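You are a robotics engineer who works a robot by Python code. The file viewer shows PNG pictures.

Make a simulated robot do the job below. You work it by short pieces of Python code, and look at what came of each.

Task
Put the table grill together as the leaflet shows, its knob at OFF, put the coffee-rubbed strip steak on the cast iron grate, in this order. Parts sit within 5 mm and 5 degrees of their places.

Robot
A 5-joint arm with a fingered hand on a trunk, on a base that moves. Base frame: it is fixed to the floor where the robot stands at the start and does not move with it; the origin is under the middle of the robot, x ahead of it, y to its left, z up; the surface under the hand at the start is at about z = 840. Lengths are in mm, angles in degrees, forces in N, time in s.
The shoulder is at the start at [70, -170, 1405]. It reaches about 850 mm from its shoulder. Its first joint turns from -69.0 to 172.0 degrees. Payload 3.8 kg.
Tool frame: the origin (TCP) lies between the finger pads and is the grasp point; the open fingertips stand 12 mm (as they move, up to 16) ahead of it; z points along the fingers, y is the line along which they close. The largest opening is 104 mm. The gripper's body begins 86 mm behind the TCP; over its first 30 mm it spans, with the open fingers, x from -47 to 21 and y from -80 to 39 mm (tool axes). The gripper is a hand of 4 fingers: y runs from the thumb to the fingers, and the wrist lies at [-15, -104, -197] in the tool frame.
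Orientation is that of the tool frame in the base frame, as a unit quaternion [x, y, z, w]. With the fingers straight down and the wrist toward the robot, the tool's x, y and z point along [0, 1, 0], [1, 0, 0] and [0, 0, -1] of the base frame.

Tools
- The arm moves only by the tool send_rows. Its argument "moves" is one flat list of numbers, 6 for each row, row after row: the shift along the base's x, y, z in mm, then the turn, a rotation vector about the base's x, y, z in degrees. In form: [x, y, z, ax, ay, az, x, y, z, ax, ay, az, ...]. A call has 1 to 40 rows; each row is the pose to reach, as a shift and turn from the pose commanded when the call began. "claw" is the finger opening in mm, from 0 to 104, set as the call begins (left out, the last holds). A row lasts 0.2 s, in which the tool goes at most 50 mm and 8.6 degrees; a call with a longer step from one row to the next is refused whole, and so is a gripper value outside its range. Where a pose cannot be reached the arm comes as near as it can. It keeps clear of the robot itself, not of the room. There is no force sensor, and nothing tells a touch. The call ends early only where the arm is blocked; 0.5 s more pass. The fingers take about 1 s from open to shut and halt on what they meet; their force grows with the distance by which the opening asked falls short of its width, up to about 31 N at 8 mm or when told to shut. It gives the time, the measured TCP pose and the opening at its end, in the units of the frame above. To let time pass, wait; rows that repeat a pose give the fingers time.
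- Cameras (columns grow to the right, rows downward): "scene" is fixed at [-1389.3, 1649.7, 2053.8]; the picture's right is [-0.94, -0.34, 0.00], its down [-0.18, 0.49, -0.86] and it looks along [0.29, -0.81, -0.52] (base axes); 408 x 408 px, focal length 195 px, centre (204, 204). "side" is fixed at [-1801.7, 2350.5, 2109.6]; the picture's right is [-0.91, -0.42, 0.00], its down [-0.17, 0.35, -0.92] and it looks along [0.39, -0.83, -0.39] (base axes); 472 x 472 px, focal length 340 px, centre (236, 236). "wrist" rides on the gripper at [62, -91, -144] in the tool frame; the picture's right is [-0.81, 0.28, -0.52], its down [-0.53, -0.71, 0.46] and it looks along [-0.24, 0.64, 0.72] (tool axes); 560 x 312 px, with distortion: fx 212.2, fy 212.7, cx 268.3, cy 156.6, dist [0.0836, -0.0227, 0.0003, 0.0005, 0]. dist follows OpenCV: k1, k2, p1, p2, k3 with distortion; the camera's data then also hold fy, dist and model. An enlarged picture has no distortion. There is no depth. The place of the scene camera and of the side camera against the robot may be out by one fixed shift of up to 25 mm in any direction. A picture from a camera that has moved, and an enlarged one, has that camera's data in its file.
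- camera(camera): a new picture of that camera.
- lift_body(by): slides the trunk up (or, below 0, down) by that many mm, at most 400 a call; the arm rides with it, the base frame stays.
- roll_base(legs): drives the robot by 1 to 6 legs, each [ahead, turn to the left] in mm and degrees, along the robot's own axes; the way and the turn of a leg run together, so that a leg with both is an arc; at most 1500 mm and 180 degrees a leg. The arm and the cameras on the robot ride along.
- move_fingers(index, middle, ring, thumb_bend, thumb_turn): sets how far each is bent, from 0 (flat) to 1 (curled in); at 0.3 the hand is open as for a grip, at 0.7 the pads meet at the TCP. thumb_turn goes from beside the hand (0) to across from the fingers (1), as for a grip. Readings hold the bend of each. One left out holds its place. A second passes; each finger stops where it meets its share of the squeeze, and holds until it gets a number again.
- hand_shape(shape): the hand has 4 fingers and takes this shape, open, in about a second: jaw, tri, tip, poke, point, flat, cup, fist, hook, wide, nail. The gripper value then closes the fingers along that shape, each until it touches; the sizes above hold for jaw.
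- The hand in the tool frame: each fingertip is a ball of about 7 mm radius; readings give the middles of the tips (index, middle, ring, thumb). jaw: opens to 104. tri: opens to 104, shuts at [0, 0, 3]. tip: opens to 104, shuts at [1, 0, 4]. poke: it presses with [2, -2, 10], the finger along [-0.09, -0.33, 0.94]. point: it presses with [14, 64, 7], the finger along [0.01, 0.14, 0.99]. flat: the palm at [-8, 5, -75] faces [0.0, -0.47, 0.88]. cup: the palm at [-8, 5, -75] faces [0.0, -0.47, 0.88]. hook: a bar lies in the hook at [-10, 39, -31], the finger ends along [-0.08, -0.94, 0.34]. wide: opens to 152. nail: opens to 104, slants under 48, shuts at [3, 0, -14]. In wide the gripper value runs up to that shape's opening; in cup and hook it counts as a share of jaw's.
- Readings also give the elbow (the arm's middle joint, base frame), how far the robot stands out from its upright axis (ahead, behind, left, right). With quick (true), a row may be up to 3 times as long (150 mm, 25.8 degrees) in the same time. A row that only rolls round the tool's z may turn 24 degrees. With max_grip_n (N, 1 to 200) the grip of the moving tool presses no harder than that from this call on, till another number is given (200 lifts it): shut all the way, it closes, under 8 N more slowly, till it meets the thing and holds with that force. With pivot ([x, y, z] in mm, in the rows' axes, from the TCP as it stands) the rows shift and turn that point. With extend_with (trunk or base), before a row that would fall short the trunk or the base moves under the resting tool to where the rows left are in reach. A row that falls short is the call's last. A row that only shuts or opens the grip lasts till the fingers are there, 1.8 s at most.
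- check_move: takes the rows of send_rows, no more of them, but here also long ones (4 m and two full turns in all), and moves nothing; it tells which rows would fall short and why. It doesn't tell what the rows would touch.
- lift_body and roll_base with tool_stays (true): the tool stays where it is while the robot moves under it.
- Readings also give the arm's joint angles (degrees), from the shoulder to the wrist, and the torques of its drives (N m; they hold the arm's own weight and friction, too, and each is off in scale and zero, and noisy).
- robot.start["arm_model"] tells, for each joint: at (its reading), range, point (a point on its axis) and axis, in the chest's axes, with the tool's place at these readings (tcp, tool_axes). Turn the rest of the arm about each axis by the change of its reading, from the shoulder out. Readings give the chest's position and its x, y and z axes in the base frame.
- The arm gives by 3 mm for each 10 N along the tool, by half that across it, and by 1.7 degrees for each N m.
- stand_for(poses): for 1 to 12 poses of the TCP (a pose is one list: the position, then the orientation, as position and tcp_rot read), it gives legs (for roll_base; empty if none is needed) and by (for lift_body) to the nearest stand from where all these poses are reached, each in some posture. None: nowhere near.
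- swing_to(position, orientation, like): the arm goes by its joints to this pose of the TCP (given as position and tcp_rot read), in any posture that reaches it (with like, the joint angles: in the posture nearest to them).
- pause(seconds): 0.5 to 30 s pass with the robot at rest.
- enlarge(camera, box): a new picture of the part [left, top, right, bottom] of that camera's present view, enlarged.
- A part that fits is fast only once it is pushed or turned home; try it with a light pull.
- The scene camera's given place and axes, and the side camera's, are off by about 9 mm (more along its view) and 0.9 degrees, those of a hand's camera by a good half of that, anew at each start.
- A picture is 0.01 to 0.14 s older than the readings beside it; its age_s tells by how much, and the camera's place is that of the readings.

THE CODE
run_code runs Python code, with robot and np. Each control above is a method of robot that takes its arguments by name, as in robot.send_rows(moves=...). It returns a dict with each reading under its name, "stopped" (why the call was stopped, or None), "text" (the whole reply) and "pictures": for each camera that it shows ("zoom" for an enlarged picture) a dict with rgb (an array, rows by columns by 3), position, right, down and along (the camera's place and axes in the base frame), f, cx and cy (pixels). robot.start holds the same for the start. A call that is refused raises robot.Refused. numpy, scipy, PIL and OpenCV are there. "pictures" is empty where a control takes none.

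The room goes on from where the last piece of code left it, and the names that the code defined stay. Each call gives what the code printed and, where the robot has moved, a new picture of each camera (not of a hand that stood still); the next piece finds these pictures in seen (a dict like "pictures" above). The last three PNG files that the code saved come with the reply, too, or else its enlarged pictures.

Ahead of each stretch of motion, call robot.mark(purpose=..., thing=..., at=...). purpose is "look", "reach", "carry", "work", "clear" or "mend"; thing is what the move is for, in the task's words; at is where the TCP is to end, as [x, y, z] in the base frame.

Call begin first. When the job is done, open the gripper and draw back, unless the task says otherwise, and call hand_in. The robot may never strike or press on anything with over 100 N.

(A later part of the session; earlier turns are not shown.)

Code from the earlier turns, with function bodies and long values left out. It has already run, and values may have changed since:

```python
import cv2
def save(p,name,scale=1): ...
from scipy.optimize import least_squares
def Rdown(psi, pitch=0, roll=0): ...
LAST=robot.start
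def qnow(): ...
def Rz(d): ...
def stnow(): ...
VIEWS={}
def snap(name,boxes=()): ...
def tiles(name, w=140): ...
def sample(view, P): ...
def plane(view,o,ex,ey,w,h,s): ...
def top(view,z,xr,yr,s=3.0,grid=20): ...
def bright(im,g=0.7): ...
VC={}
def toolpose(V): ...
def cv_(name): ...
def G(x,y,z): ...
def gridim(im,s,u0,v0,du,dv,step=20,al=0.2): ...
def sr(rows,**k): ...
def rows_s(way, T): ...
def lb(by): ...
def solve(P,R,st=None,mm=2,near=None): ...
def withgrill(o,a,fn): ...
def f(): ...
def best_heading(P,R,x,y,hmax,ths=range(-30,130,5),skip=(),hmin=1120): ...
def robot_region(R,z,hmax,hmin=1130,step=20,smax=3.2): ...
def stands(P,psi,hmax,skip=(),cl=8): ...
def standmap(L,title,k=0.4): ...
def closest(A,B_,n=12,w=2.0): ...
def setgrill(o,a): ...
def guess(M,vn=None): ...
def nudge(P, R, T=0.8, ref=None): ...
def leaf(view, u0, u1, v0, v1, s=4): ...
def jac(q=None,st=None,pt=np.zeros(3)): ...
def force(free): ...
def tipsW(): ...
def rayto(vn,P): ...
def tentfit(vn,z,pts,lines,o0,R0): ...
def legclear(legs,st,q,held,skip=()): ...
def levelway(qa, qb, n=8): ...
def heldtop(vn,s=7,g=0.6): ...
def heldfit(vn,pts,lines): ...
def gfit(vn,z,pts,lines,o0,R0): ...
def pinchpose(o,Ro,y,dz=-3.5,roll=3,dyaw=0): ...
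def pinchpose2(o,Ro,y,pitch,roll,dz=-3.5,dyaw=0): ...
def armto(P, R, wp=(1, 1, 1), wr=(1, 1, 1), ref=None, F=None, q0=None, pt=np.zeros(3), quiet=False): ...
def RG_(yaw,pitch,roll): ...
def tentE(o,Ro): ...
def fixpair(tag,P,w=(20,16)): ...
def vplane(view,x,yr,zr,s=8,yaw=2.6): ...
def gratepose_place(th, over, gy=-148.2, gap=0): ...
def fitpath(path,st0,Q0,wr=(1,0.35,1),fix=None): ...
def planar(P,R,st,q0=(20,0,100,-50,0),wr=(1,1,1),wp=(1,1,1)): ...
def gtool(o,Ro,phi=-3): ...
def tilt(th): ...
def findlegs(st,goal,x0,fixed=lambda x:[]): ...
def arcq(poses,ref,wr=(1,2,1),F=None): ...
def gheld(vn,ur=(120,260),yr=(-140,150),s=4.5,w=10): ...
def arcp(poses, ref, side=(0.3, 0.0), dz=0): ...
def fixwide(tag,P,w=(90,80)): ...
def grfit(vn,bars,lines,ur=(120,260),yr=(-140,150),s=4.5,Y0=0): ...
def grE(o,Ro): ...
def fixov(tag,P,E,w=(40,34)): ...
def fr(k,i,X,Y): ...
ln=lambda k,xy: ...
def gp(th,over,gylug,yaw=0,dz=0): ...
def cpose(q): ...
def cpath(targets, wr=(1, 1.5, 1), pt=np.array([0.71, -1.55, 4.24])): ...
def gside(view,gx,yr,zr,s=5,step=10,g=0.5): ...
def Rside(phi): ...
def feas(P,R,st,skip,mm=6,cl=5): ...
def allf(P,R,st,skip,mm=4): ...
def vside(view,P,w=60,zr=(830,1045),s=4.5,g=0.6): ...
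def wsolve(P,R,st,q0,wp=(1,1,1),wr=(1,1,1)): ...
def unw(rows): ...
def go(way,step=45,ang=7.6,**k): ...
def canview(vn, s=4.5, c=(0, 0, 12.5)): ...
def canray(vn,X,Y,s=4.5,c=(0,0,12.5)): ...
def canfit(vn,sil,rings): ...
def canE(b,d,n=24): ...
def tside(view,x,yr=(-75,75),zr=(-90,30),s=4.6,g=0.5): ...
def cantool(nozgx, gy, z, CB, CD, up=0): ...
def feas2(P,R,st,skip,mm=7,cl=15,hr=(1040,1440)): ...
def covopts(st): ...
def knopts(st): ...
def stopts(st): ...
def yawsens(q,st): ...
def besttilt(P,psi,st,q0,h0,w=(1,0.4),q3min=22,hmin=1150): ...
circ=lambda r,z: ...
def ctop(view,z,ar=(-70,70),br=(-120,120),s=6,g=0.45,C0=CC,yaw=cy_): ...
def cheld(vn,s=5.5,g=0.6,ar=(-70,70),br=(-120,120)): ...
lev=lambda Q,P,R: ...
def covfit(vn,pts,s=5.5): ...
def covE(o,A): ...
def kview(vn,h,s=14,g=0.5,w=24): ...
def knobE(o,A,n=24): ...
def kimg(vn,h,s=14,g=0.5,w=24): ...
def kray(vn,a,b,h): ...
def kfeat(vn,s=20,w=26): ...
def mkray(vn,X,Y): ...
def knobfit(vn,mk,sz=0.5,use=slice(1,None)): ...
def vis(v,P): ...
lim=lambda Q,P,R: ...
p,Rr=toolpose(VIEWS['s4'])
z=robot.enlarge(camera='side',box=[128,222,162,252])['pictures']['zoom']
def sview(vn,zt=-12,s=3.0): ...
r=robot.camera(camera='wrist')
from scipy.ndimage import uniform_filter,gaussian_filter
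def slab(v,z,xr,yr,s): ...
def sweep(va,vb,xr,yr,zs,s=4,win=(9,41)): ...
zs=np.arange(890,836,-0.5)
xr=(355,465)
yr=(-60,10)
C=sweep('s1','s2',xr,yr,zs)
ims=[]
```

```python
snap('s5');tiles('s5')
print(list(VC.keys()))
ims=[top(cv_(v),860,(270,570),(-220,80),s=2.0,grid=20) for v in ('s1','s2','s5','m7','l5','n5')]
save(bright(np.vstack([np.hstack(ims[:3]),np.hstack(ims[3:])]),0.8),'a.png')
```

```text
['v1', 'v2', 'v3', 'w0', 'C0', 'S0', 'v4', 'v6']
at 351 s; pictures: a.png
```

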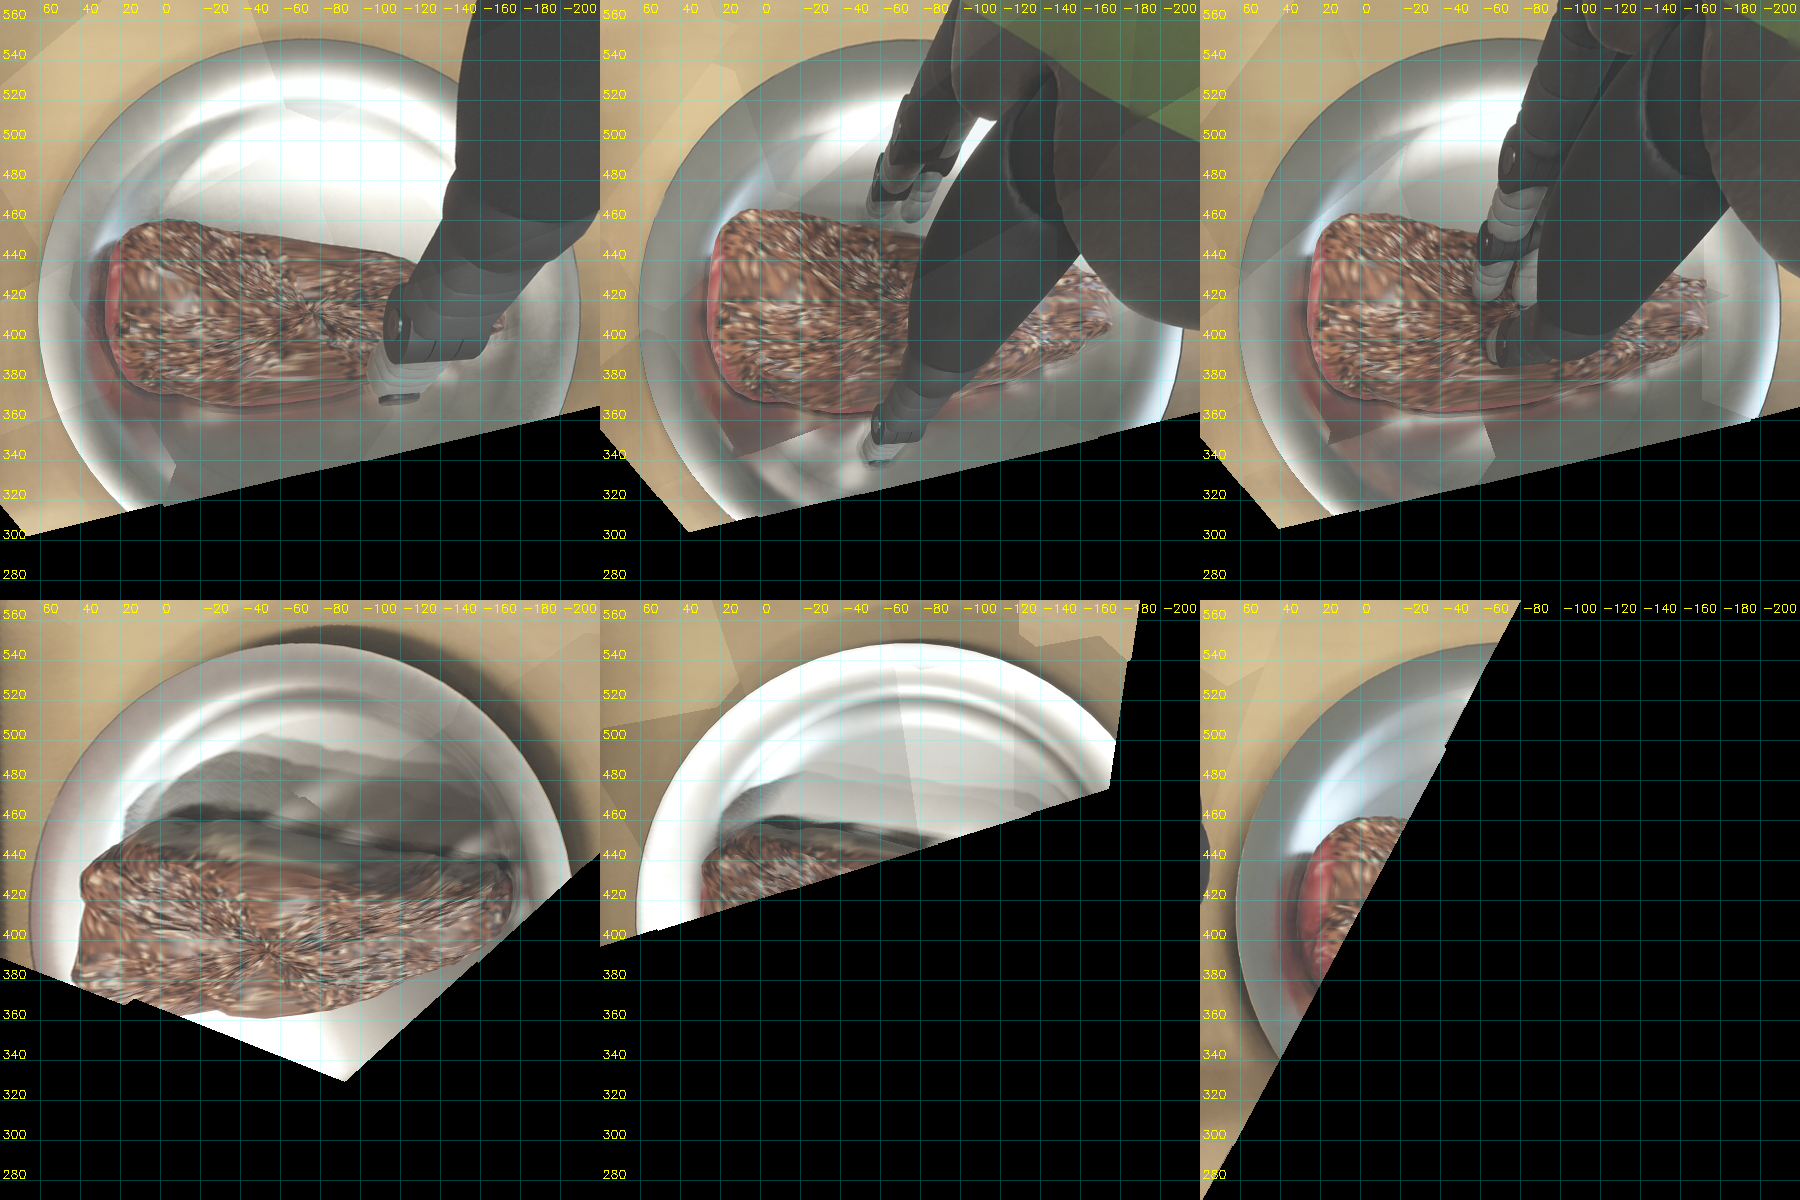

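```python
from scipy.ndimage import map_coordinates
def rimpts(v,z=860,c=(414,-74),r0=136):
    an=np.radians(np.arange(0,360,3.0));rr=np.arange(r0-8,r0+8,0.1);out=[]
    P=np.stack([c[0]+np.cos(an)[:,None]*rr,c[1]+np.sin(an)[:,None]*rr,np.full((len(an),len(rr)),z)],-1)
    im=sample(cv_(v),P).astype(float)
    for i in range(len(an)):
        a=im[i]
        if a.min()<8: continue
        ch=gaussian_filter((a[:,0]-a[:,2])/a.sum(1),3)
        if ch[-15:].mean()<0.13 or ch[-15:].mean()-ch[:15].mean()<0.07: continue
        k=np.argmax(np.gradient(ch))
        if 8<k<len(rr)-8: out.append(P[i,k])
    return np.array(out)
VS=['s1','s2','s3','s5','m7','l5','m4','n5']
RP={v:rimpts(v) for v in VS};CP={v:cv_(v)['position'] for v in VS};print({v:len(RP[v]) for v in VS})
def f(x):
    o=[]
    for i,v in enumerate(VS):
        d=RP[v]-CP[v];c=CP[v]+x[4+3*i:7+3*i];Q=c+d*((x[2]-c[2])/d[:,2])[:,None]
        o+=list((np.hypot(Q[:,0]-x[0],Q[:,1]-x[1])-x[3])/0.3);o+=list(x[4+3*i:7+3*i]/1.3)
    return np.array(o)
s=least_squares(f,np.r_[414,-74,860,136,np.zeros(3*len(VS))],loss='soft_l1');x=s.x;print(x[:4].round(1),np.median(np.abs(s.fun))*0.3)
OFFS={v:x[4+3*i:7+3*i] for i,v in enumerate(VS)}
for v in VS: print(v,OFFS[v].round(1))
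def cvo(v):
    c=cv_(v);o=OFFS.get(v,np.zeros(3));c=dict(c);c['position']=c['position']+o;c['tiles']=[dict(t,position=t['position']+o) for t in c['tiles']];return c
def slab(v,z,xr,yr,s):
    return plane(cvo(v),[xr[1],yr[1],z],[0,-1,0],[-1,0,0],yr[1]-yr[0],xr[1]-xr[0],s).astype(float).mean(2)
def prof(C,ys,xr,yr):
    ims=[]
    for y in ys:
        j=int((yr[1]-y)*4);im=np.clip(C[:,::-1,j-12:j+12].mean(2),0,1)**2*255
        im=cv2.resize(im.astype(np.uint8),(880,8*54),interpolation=cv2.INTER_LINEAR);ims.append(gridim(np.dstack([im]*3),8,xr[0],890,1,-1,10))
    return np.vstack([np.hstack(ims[i:i+2]) for i in range(0,len(ims),2)])
C=sweep('s1','s2',xr,yr,zs);save(prof(C,(0,-15,-28,-40),xr,yr),'a.png')
yr2=(-110,10);C2=sweep('s1','s5',xr,yr2,zs);save(prof(C2,(0,-28,-40,-55,-70,-90),xr,yr2),'b.png')
```

```text
{'s1': 67, 's2': 48, 's3': 47, 's5': 51, 'm7': 35, 'l5': 47, 'm4': 23, 'n5': 39}
[414.3 -74.1 861.3 134.9] 0.07392201075680305
s1 [ 0.2 -0.  -0.2]
s2 [1.  0.2 0.3]
s3 [-1.  -0.8  0.7]
s5 [-0.4 -0.   0.6]
m7 [ 0.1  0.7 -2. ]
l5 [ 0.9  0.1 -0.3]
m4 [ 0.1  0.4 -1.4]
n5 [-0.9 -0.7  3.2]
at 351 s; pictures: a.png, b.png
```

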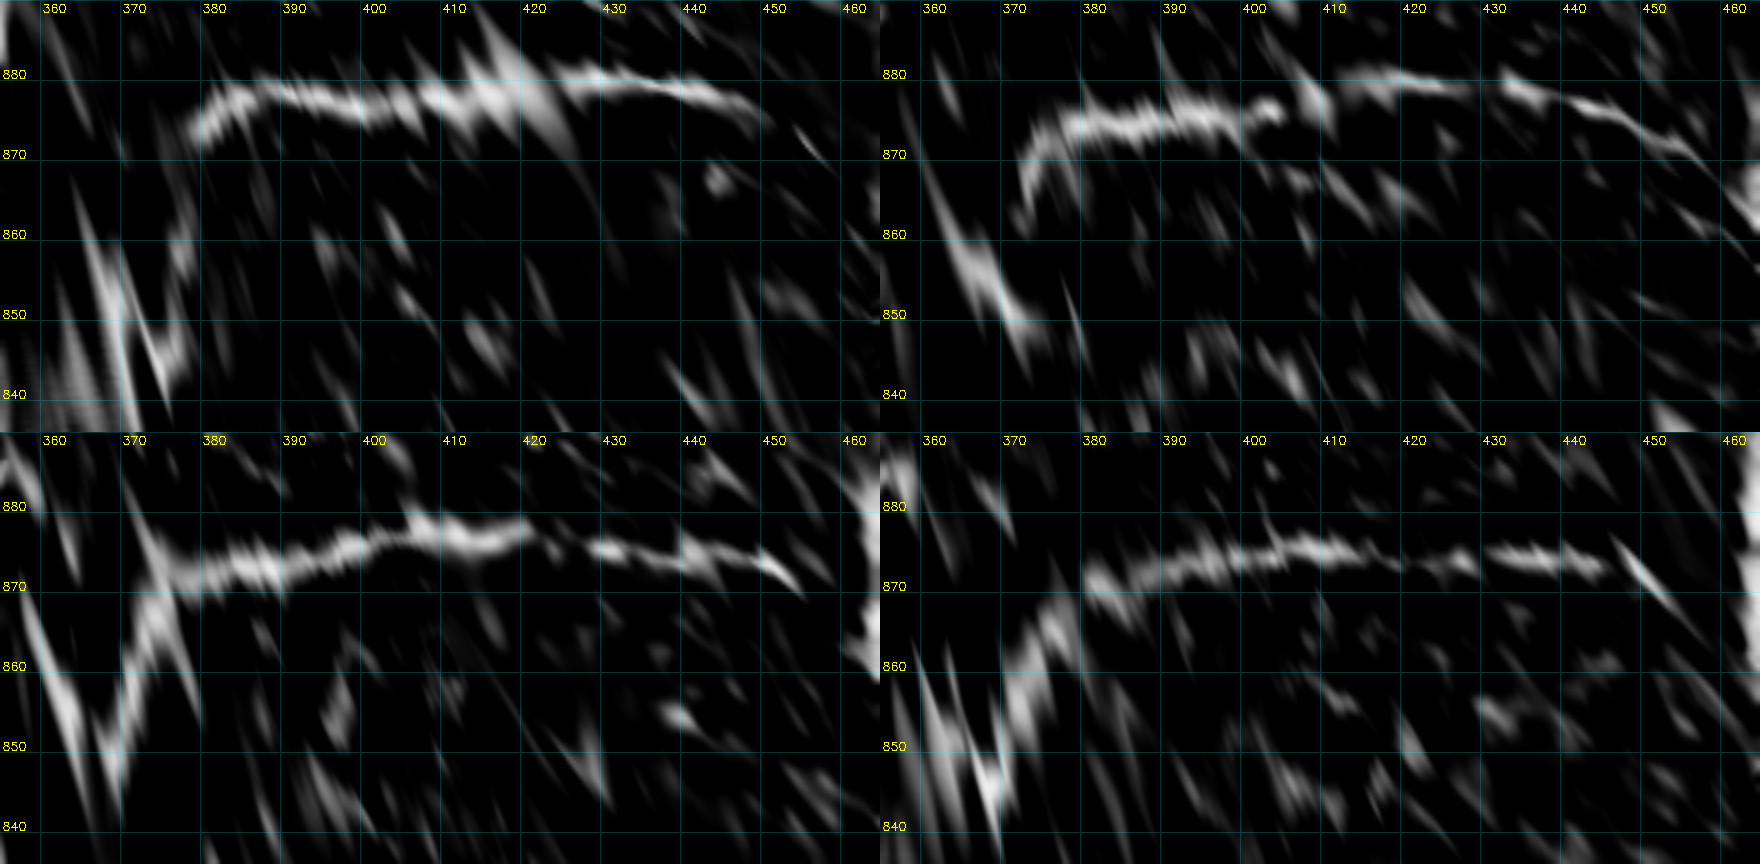

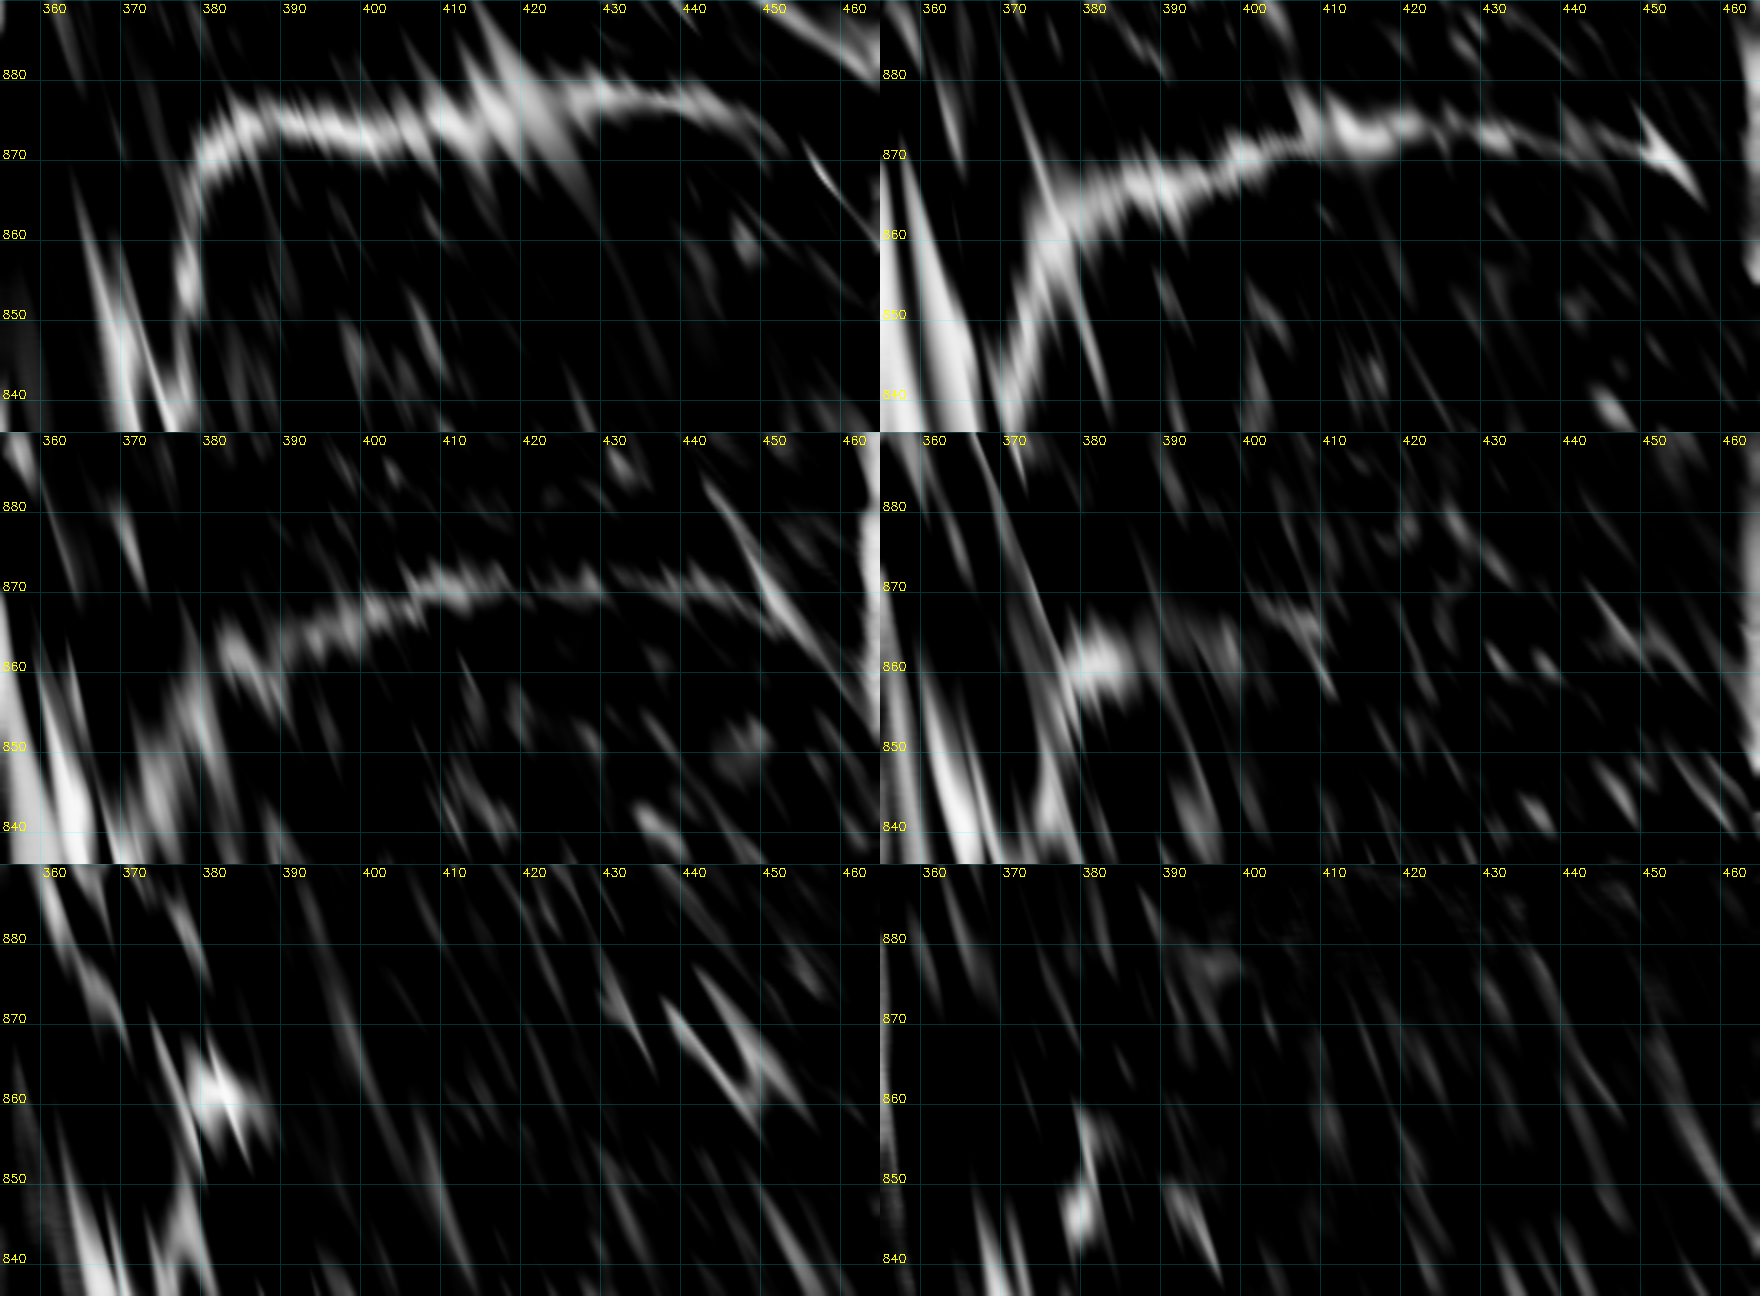

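```python
st=stnow();print(st,qnow())
ims=[top(cvo(v),z,(340,480),(-180,50),s=4.0,grid=10) for v,z in (('s2',846),('s5',846))]
save(bright(np.hstack(ims),0.7),'a.png')
ims=[top(cvo(v),z,(340,480),(-180,50),s=4.0,grid=10) for v,z in (('s2',875),('s5',875))]
save(bright(np.hstack(ims),0.7),'b.png')
for pi in (-3,-4,-5,-6):
    Rg=Rdown(-4.5,pi,0);q,h=solve(np.array([410,-58,860.5]),Rg);print(pi,q.round(1),round(h),(np.array([[8.9,43.5,3.6],[-8.9,42,3.8],[0,-42,2.9]])@Rg.T+[410,-58,860.5]).round(1).tolist())
```

```text
[ -32.6 -320.5   88.1 1348.5] [ -25.2   42.5  120.9 -103.   108.3]
-3 [-22.5  35.8 105.8 -88.7 105.1] 1400 [[453.8, -52.5, 854.6], [450.9, -70.1, 854.5], [368.0, -54.7, 859.8]]
-4 [-21.9  34.6 102.9 -86.  104.4] 1414 [[453.7, -52.5, 853.9], [450.8, -70.1, 853.8], [368.0, -54.7, 860.5]]
-5 [-21.2  33.5  99.8 -83.3 103.7] 1429 [[453.6, -52.5, 853.1], [450.7, -70.1, 853.1], [368.0, -54.7, 861.3]]
-6 [-20.3  32.4  96.4 -80.4 103. ] 1444 [[453.5, -52.5, 852.4], [450.5, -70.1, 852.3], [368.1, -54.7, 862.0]]
at 351 s; pictures: a.png, b.png
```

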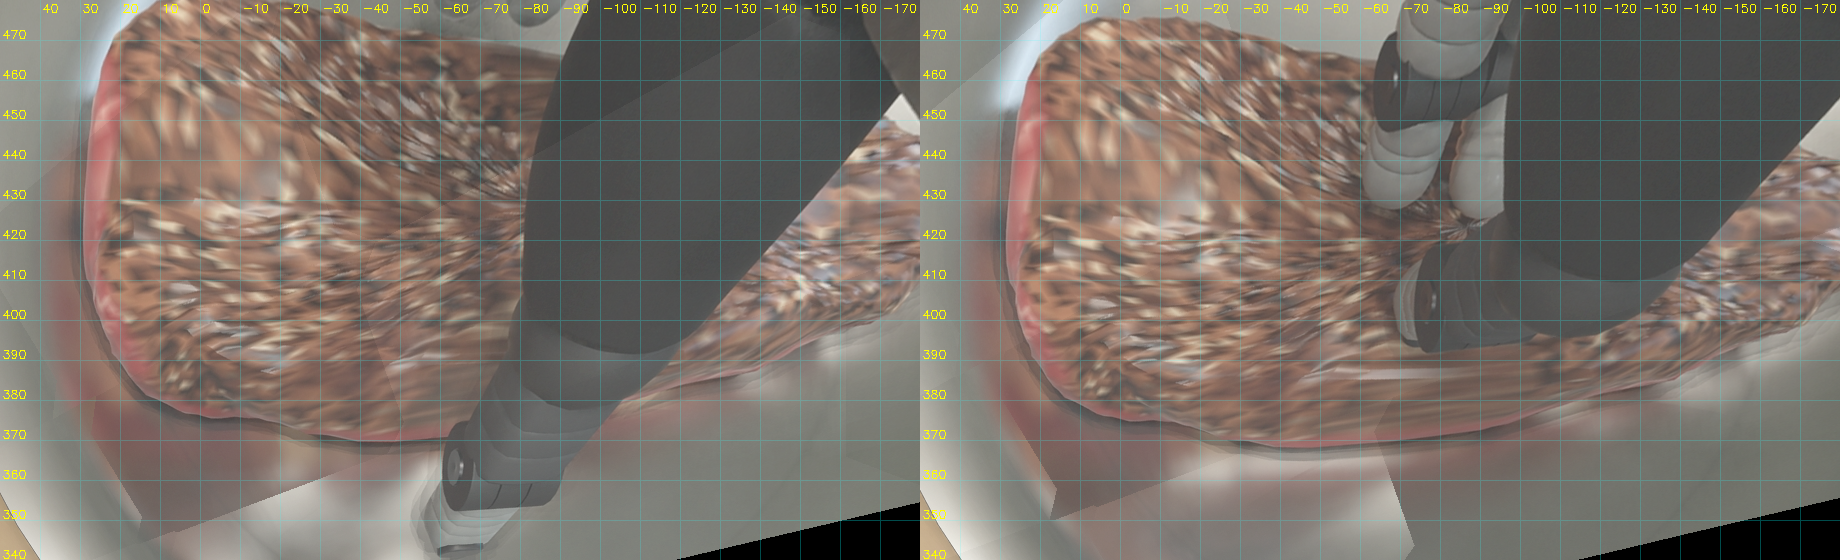

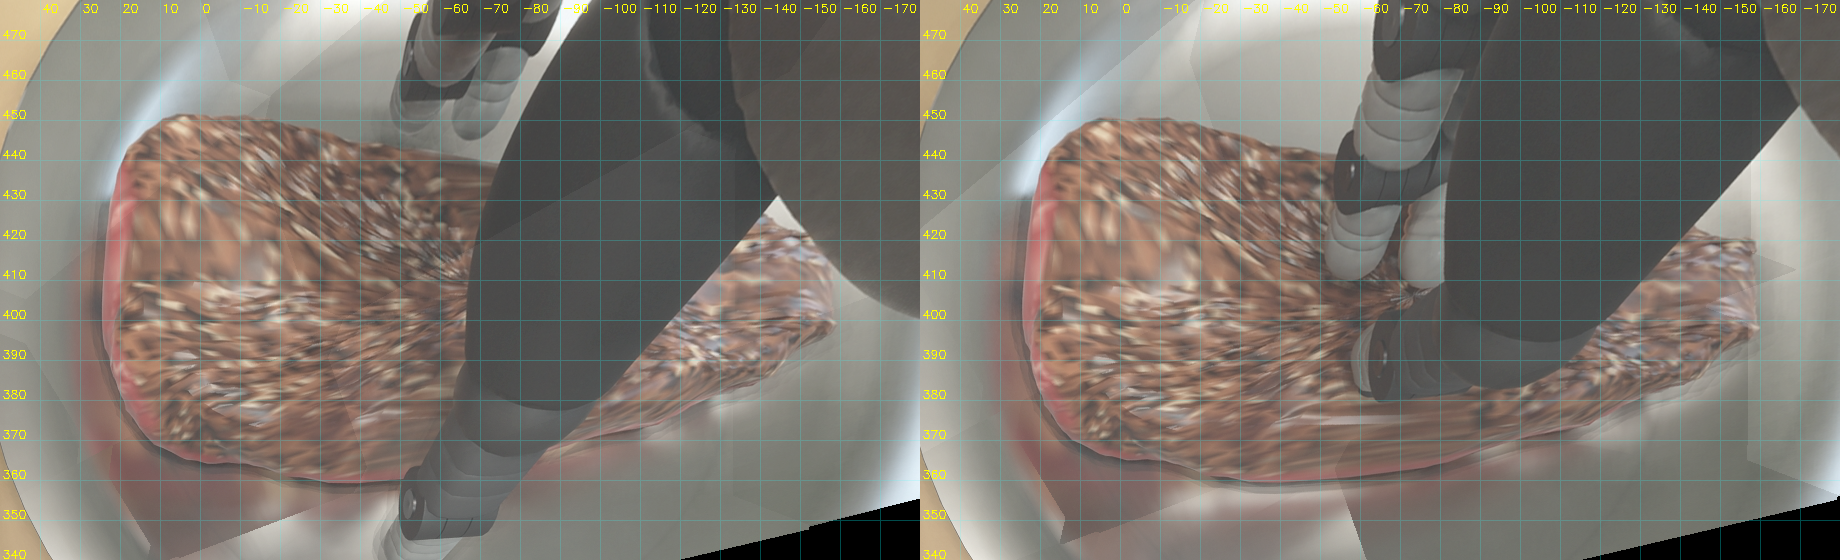

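```python
Pg=np.array([408.5,-58,860.5]);Rg=Rdown(-4.5,-5,0);qg,hg=solve(Pg,Rg)
robot.mark(purpose='mend',thing='coffee-rubbed strip steak',at=[408,-58,860])
r=lb(hg-stnow()[3])
snap('s6');tiles('s6');ref=toolpose(VIEWS['s6']);print(ref[0].round(1),LAST['fingertips'])
RP['s6']=rimpts('s6');CP['s6']=cv_('s6')['position']
def rimoff(v):
    RP[v]=rimpts(v);CP[v]=cv_(v)['position']
    def f(o):
        d=RP[v]-CP[v];c=CP[v]+o;Q=c+d*((861.3-c[2])/d[:,2])[:,None];return np.r_[(np.hypot(Q[:,0]-414.3,Q[:,1]+74.1)-134.9)/0.3,o/1.3]
    OFFS[v]=least_squares(f,np.zeros(3),loss='soft_l1').x;print(v,len(RP[v]),OFFS[v].round(1))
rimoff('s6')
save(bright(np.hstack([top(cvo(v),875,(340,480),(-180,50),s=4.0,grid=10) for v in ('s1','s6')]),0.7),'a.png')
```

```text
{'stopped': None, 'time_s': 352.2, 'position': [407.9, -63.2, 966.7], 'width': 0.0, 'joint angles': [-25.3, 42.5, 0.0, 121.1, 0.0, -103.2, 108.3], 'robot x, y, heading': [-32.6, -321.8, 88.3], 'chest position': [-33.2, -321.3, 1426.7], 'joint torques': [2.35, 7.16, 1.48, 4.26, -0.15, -0.45, -0.04]}
[407.5 -64.  966.4] [[9.9, 2.2, 4.4], [-11.0, -0.9, 1.9], [-25.8, -6.9, -62.9], [0.3, -0.1, 0.3]]
s6 63 [ 1.  -0.1  0.6]
at 352 s; pictures: scene, wrist, side, a.png
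```

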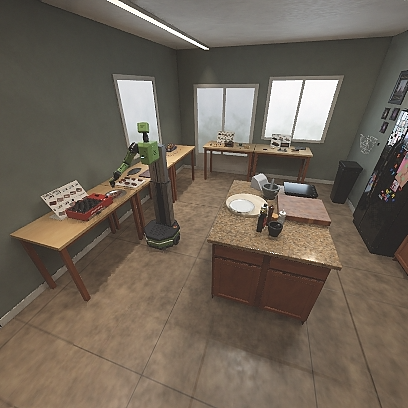

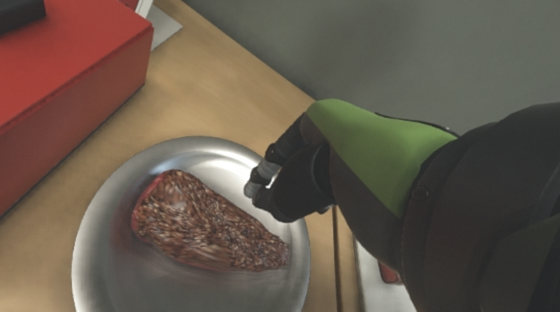

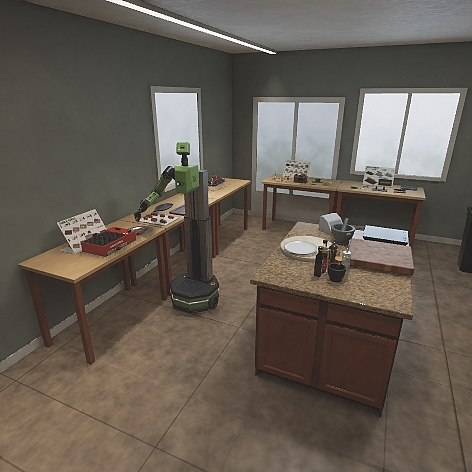

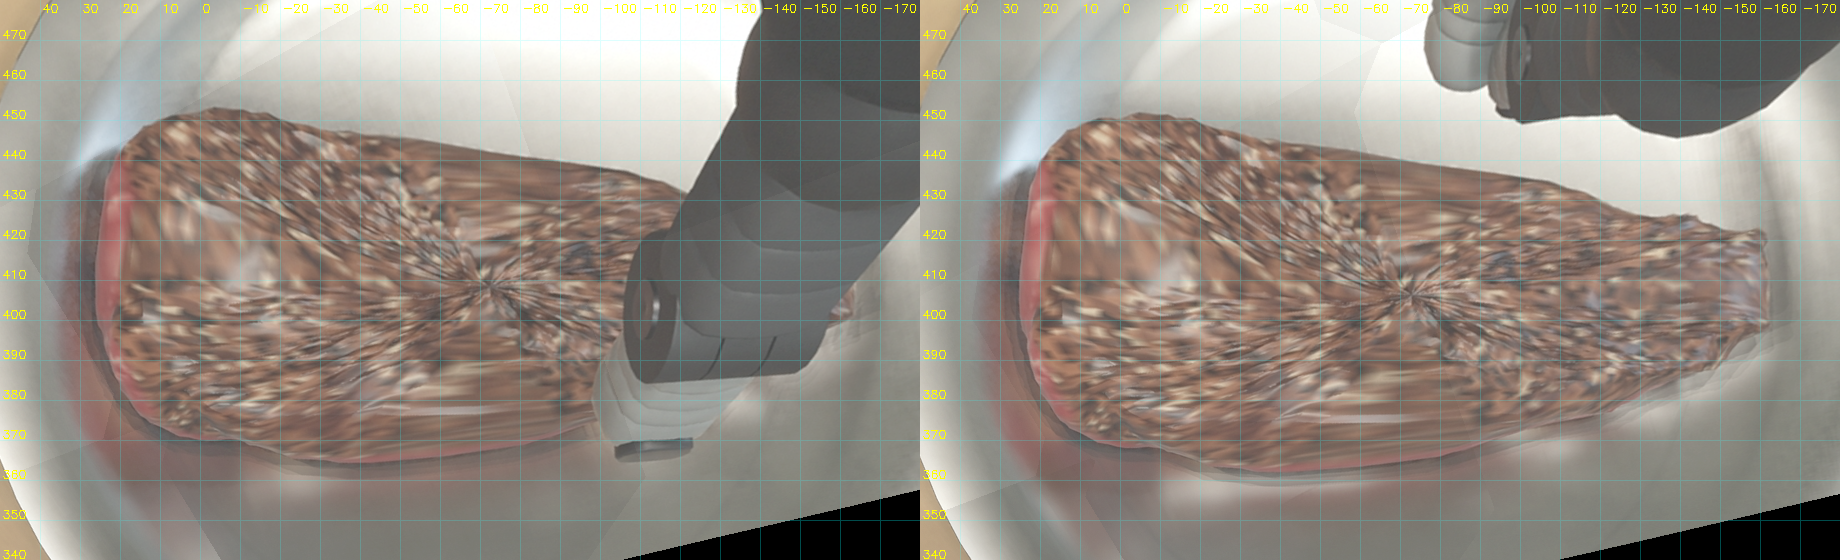

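```python
C2=sweep('s6','s5',xr,yr2,zs,win=(7,41));save(prof(C2,(-28,-40,-50,-60,-70,-90),xr,yr2),'b.png')
ims=[]
for v in ('m7','m4','l5'):
    ims.append(gridim(bright(plane(cvo(v),[446+0.125*70,10,895],np.array([-0.125,-1,0])/1.008,[0,0,-1],190,65,7),0.55),7,10,895,-1,-1,10))
save(np.vstack(ims),'a.png')
```

```text
at 352 s; pictures: b.png, a.png
```

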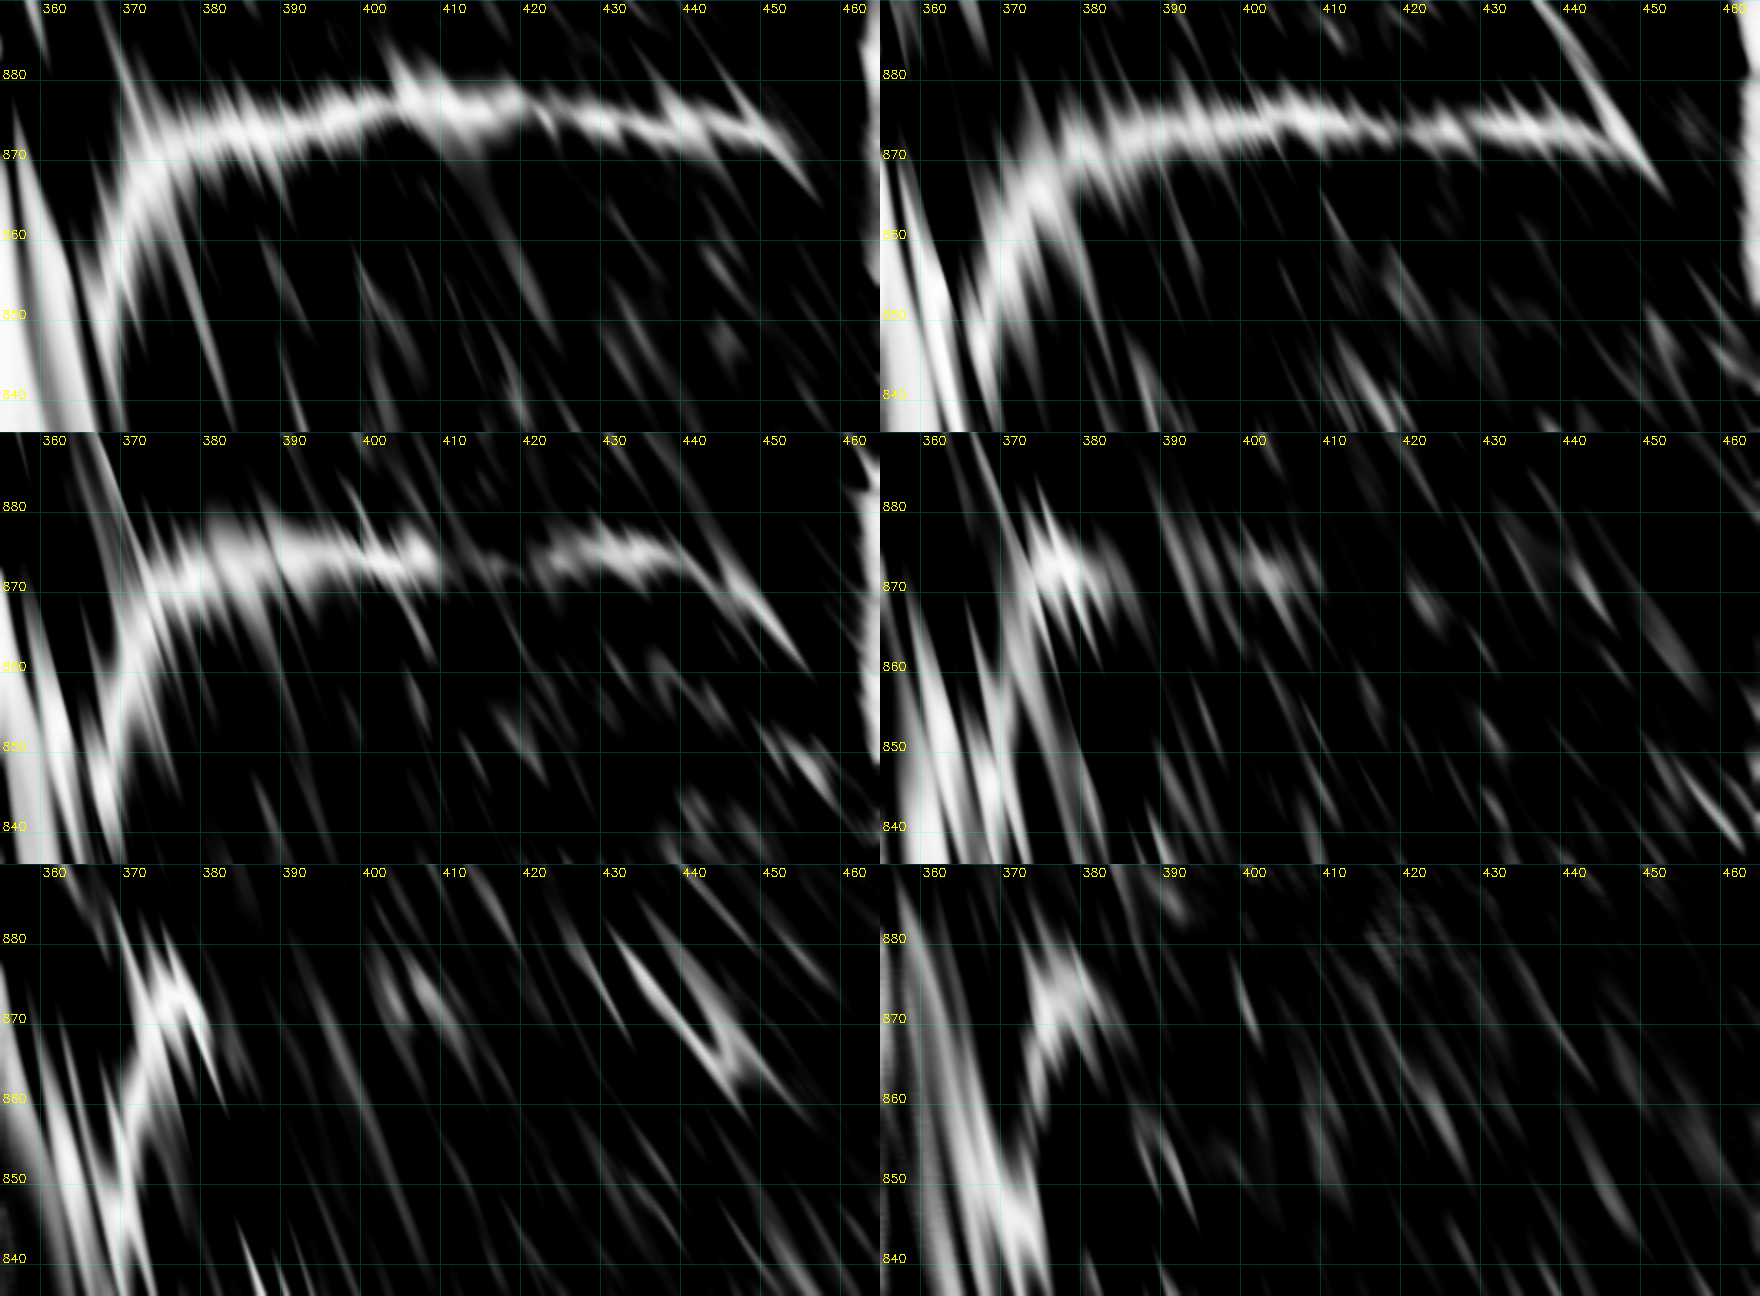

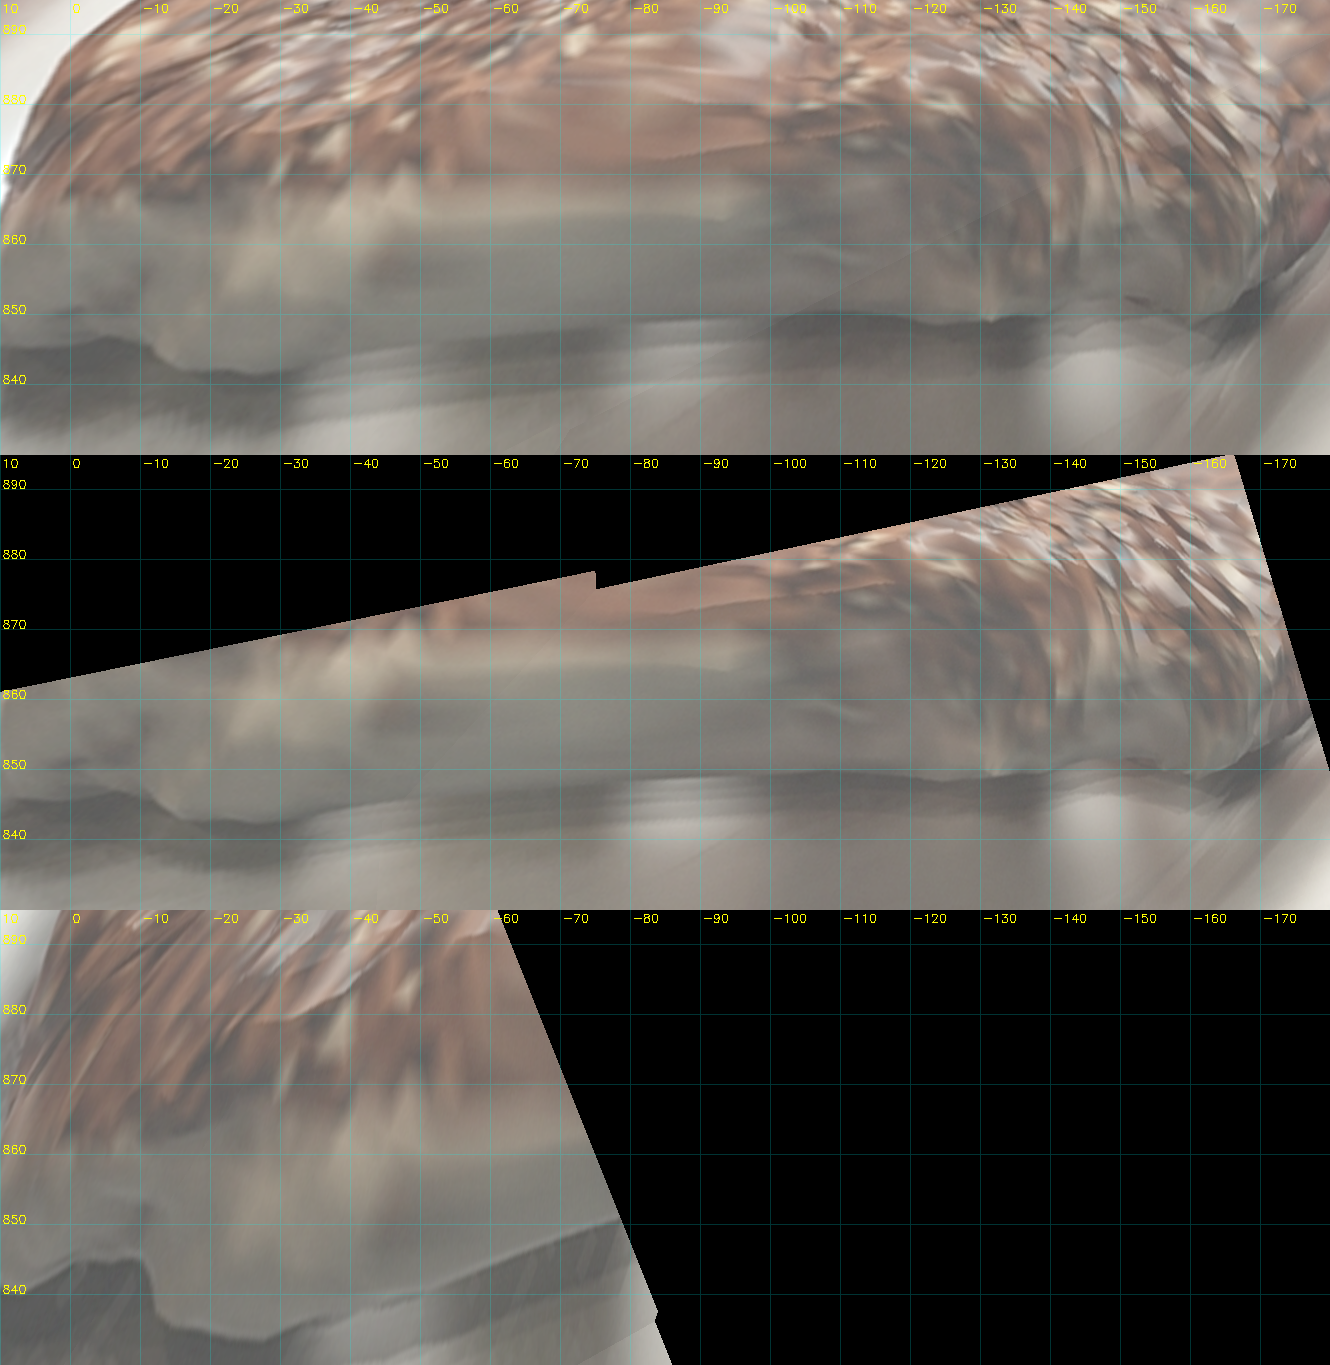

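```python
p6,R6=toolpose(VIEWS['s6']);ref=(p6+OFFS['s6'],R6)
Pg=np.array([407.5,-57,860.5]);Rg=Rdown(-4.5,-5,0)
q0_=qnow();way=[q0_]
for z in (935,900,880,860.5):
    t=(ref[0][2]-z)/(ref[0][2]-860.5);Pz=np.r_[ref[0][:2]+(Pg[:2]-ref[0][:2])*min(1,t*1.6),z]
    way.append(armto(Pz,Rdown(-4.5,3-8*t,0),wp=(3,3,3),wr=(2,0.5,1),F=np.eye(3),ref=ref,q0=way[-1]))
WAYG=way
rows,Qs=rows_s(way,2.0);print(np.abs(np.diff(rows,axis=0)).max(0).round(1))
r=sr(unw(rows),claw=96,max_grip_n=200)
snap('s7');tiles('s7');rimoff('s7');p,Rr=toolpose(VIEWS['s7']);p=p+OFFS['s7'];print(p.round(1),LAST['fingertips'],(np.array(LAST['fingertips'],float)@Rr.T+p).round(1))
z=robot.enlarge(camera='side',box=[128,222,162,252])['pictures']['zoom'];save(z['rgb'],'b.png')
save(bright(top(cvo('s7'),853,(330,490),(-180,50),s=5.0,grid=10),0.7),'a.png')
```

```text
q [-24.1  39.4 115.1 -97.7 107.1] err [ 0.  -0.   0.   0.   0.4 -0. ]
q [-22.5  36.3 108.3 -91.3 105.2] err [ 0.  -0.   0.   0.   0.5 -0. ]
q [-21.8  34.8 104.3 -87.5 104.4] err [ 0.  -0.   0.   0.   0.4 -0. ]
q [-20.9  33.3 100.2 -83.8 103.5] err [ 0.  -0.   0.   0.   0.3 -0. ]
[ 0.3  2.3 19.2  0.1  1.6  0.2]
{'stopped': None, 'time_s': 354.5, 'position': [406.4, -55.5, 860.9], 'width': 94.7, 'joint angles': [-20.8, 33.2, 0.0, 100.3, 0.0, -84.2, 103.3], 'robot x, y, heading': [-32.6, -321.8, 88.3], 'chest position': [-33.6, -321.5, 1426.7], 'joint torques': [2.18, 5.61, 1.4, 3.82, -0.13, -0.13, -0.03]}
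s7 46 [-0.9  0.   0.4]
[405.4 -56.5 861.4] [[9.0, 52.4, 4.9], [-7.4, 55.1, 3.9], [-24.9, -7.2, -55.3], [0.3, -56.1, 2.8]] [[457.7 -51.5 851.8]
 [459.2 -68.1 852.6]
 [401.3 -81.  917.2]
 [349.5 -51.9 863.6]]
at 355 s; pictures: scene, wrist, side, b.png, a.png
```

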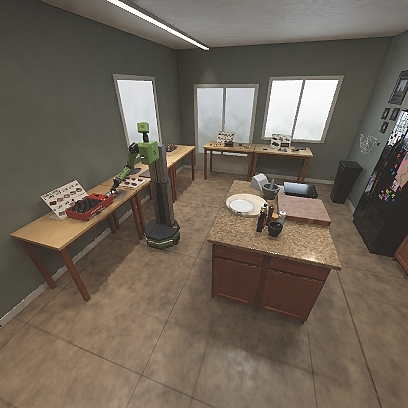

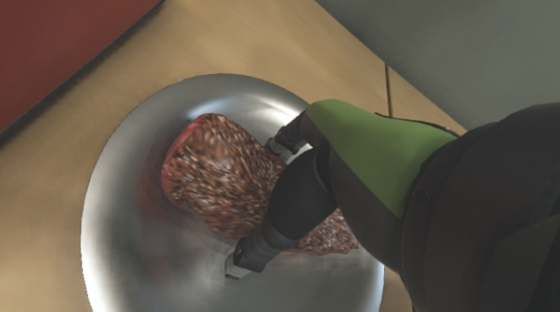

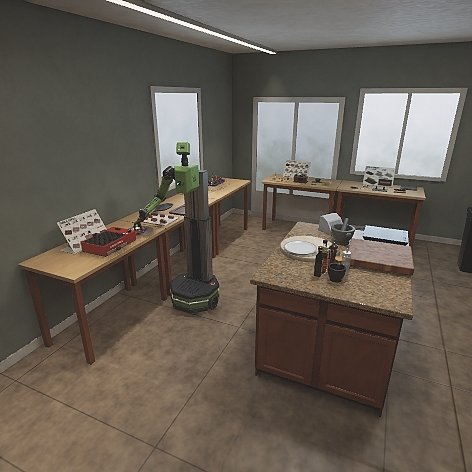

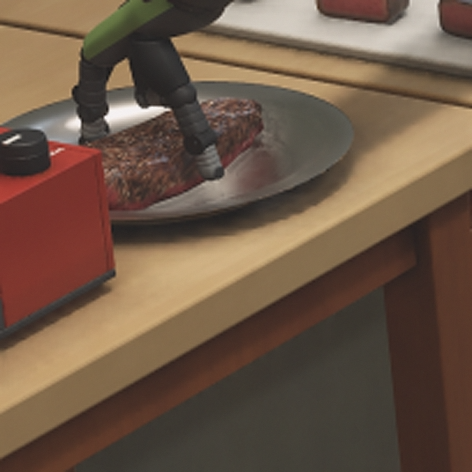

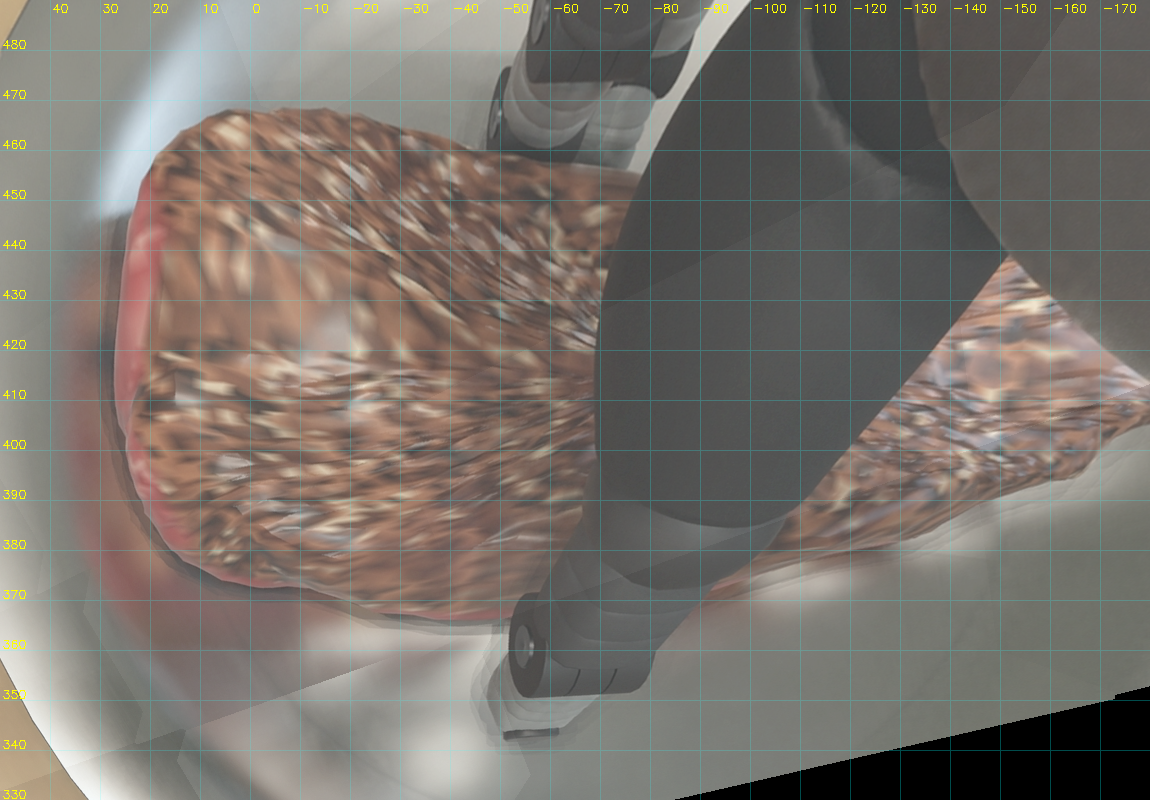

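```python
r=sr(np.zeros((3,6)),claw=0,max_grip_n=200)
snap('s8');tiles('s8');rimoff('s8');p,Rr=toolpose(VIEWS['s8']);p=p+OFFS['s8'];print(p.round(1),LAST['fingertips'],(np.array(LAST['fingertips'],float)@Rr.T+p).round(1))
print(r['text'][:1500])
z=robot.enlarge(camera='side',box=[128,222,162,252])['pictures']['zoom'];save(z['rgb'],'b.png')
save(bright(np.hstack([top(cvo(v),875,(340,480),(-180,50),s=4.0,grid=10) for v in ('s7','s8')]),0.7),'a.png')
```

```text
{'stopped': None, 'time_s': 356.2, 'position': [406.1, -55.6, 860.6], 'width': 76.9, 'joint angles': [-20.8, 33.2, 0.0, 100.3, 0.0, -84.2, 103.2], 'robot x, y, heading': [-32.6, -321.8, 88.3], 'chest position': [-33.6, -321.5, 1426.7], 'joint torques': [2.4, 5.92, 1.53, 3.95, -0.17, -0.19, -0.01]}
s8 45 [-1.  -0.   0.4]
[405.1 -56.6 861.1] [[9.0, 54.1, 3.4], [-7.6, 41.7, 3.9], [-24.9, -7.2, -55.3], [0.1, -40.9, 2.7]] [[459.2 -51.8 852.8]
 [445.6 -67.4 853.5]
 [401.1 -81.1 916.9]
 [364.3 -53.4 862.1]]
time_s: 356.2
position: [406.1, -55.6, 860.6]
tcp_rot: [0.733, 0.679, -0.032, -0.033]
width: 76.9
shape: tri
bend: [0.32, 0.43, 0.95, 0.44, 0.99]
fingertips: [[9.0, 54.1, 3.4], [-7.6, 41.7, 3.9], [-24.9, -7.2, -55.3], [0.1, -40.9, 2.7]]
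joint angles: [-20.8, 33.2, 0.0, 100.3, 0.0, -84.2, 103.2]
joint torques: [2.4, 5.92, 1.53, 3.95, -0.17, -0.19, -0.01]
elbow: [321.9, -337.3, 1151.2]
joints allow a turn about the tool's z of: [10.0, -30.0]
trunk travel left (down, up): [-882.0, 58.0]
robot x, y, heading: [-32.6, -321.8, 88.3]
stands out: [364.0, 272.0, 309.0, 504.0]
chest position: [-33.6, -321.5, 1426.7]
chest axes: [[0.0331, 0.9995, 0.0001], [-0.9995, 0.0331, 0.0002], [0.0002, -0.0001, 1.0]]
at 356 s; pictures: scene, wrist, side, b.png, a.png
```

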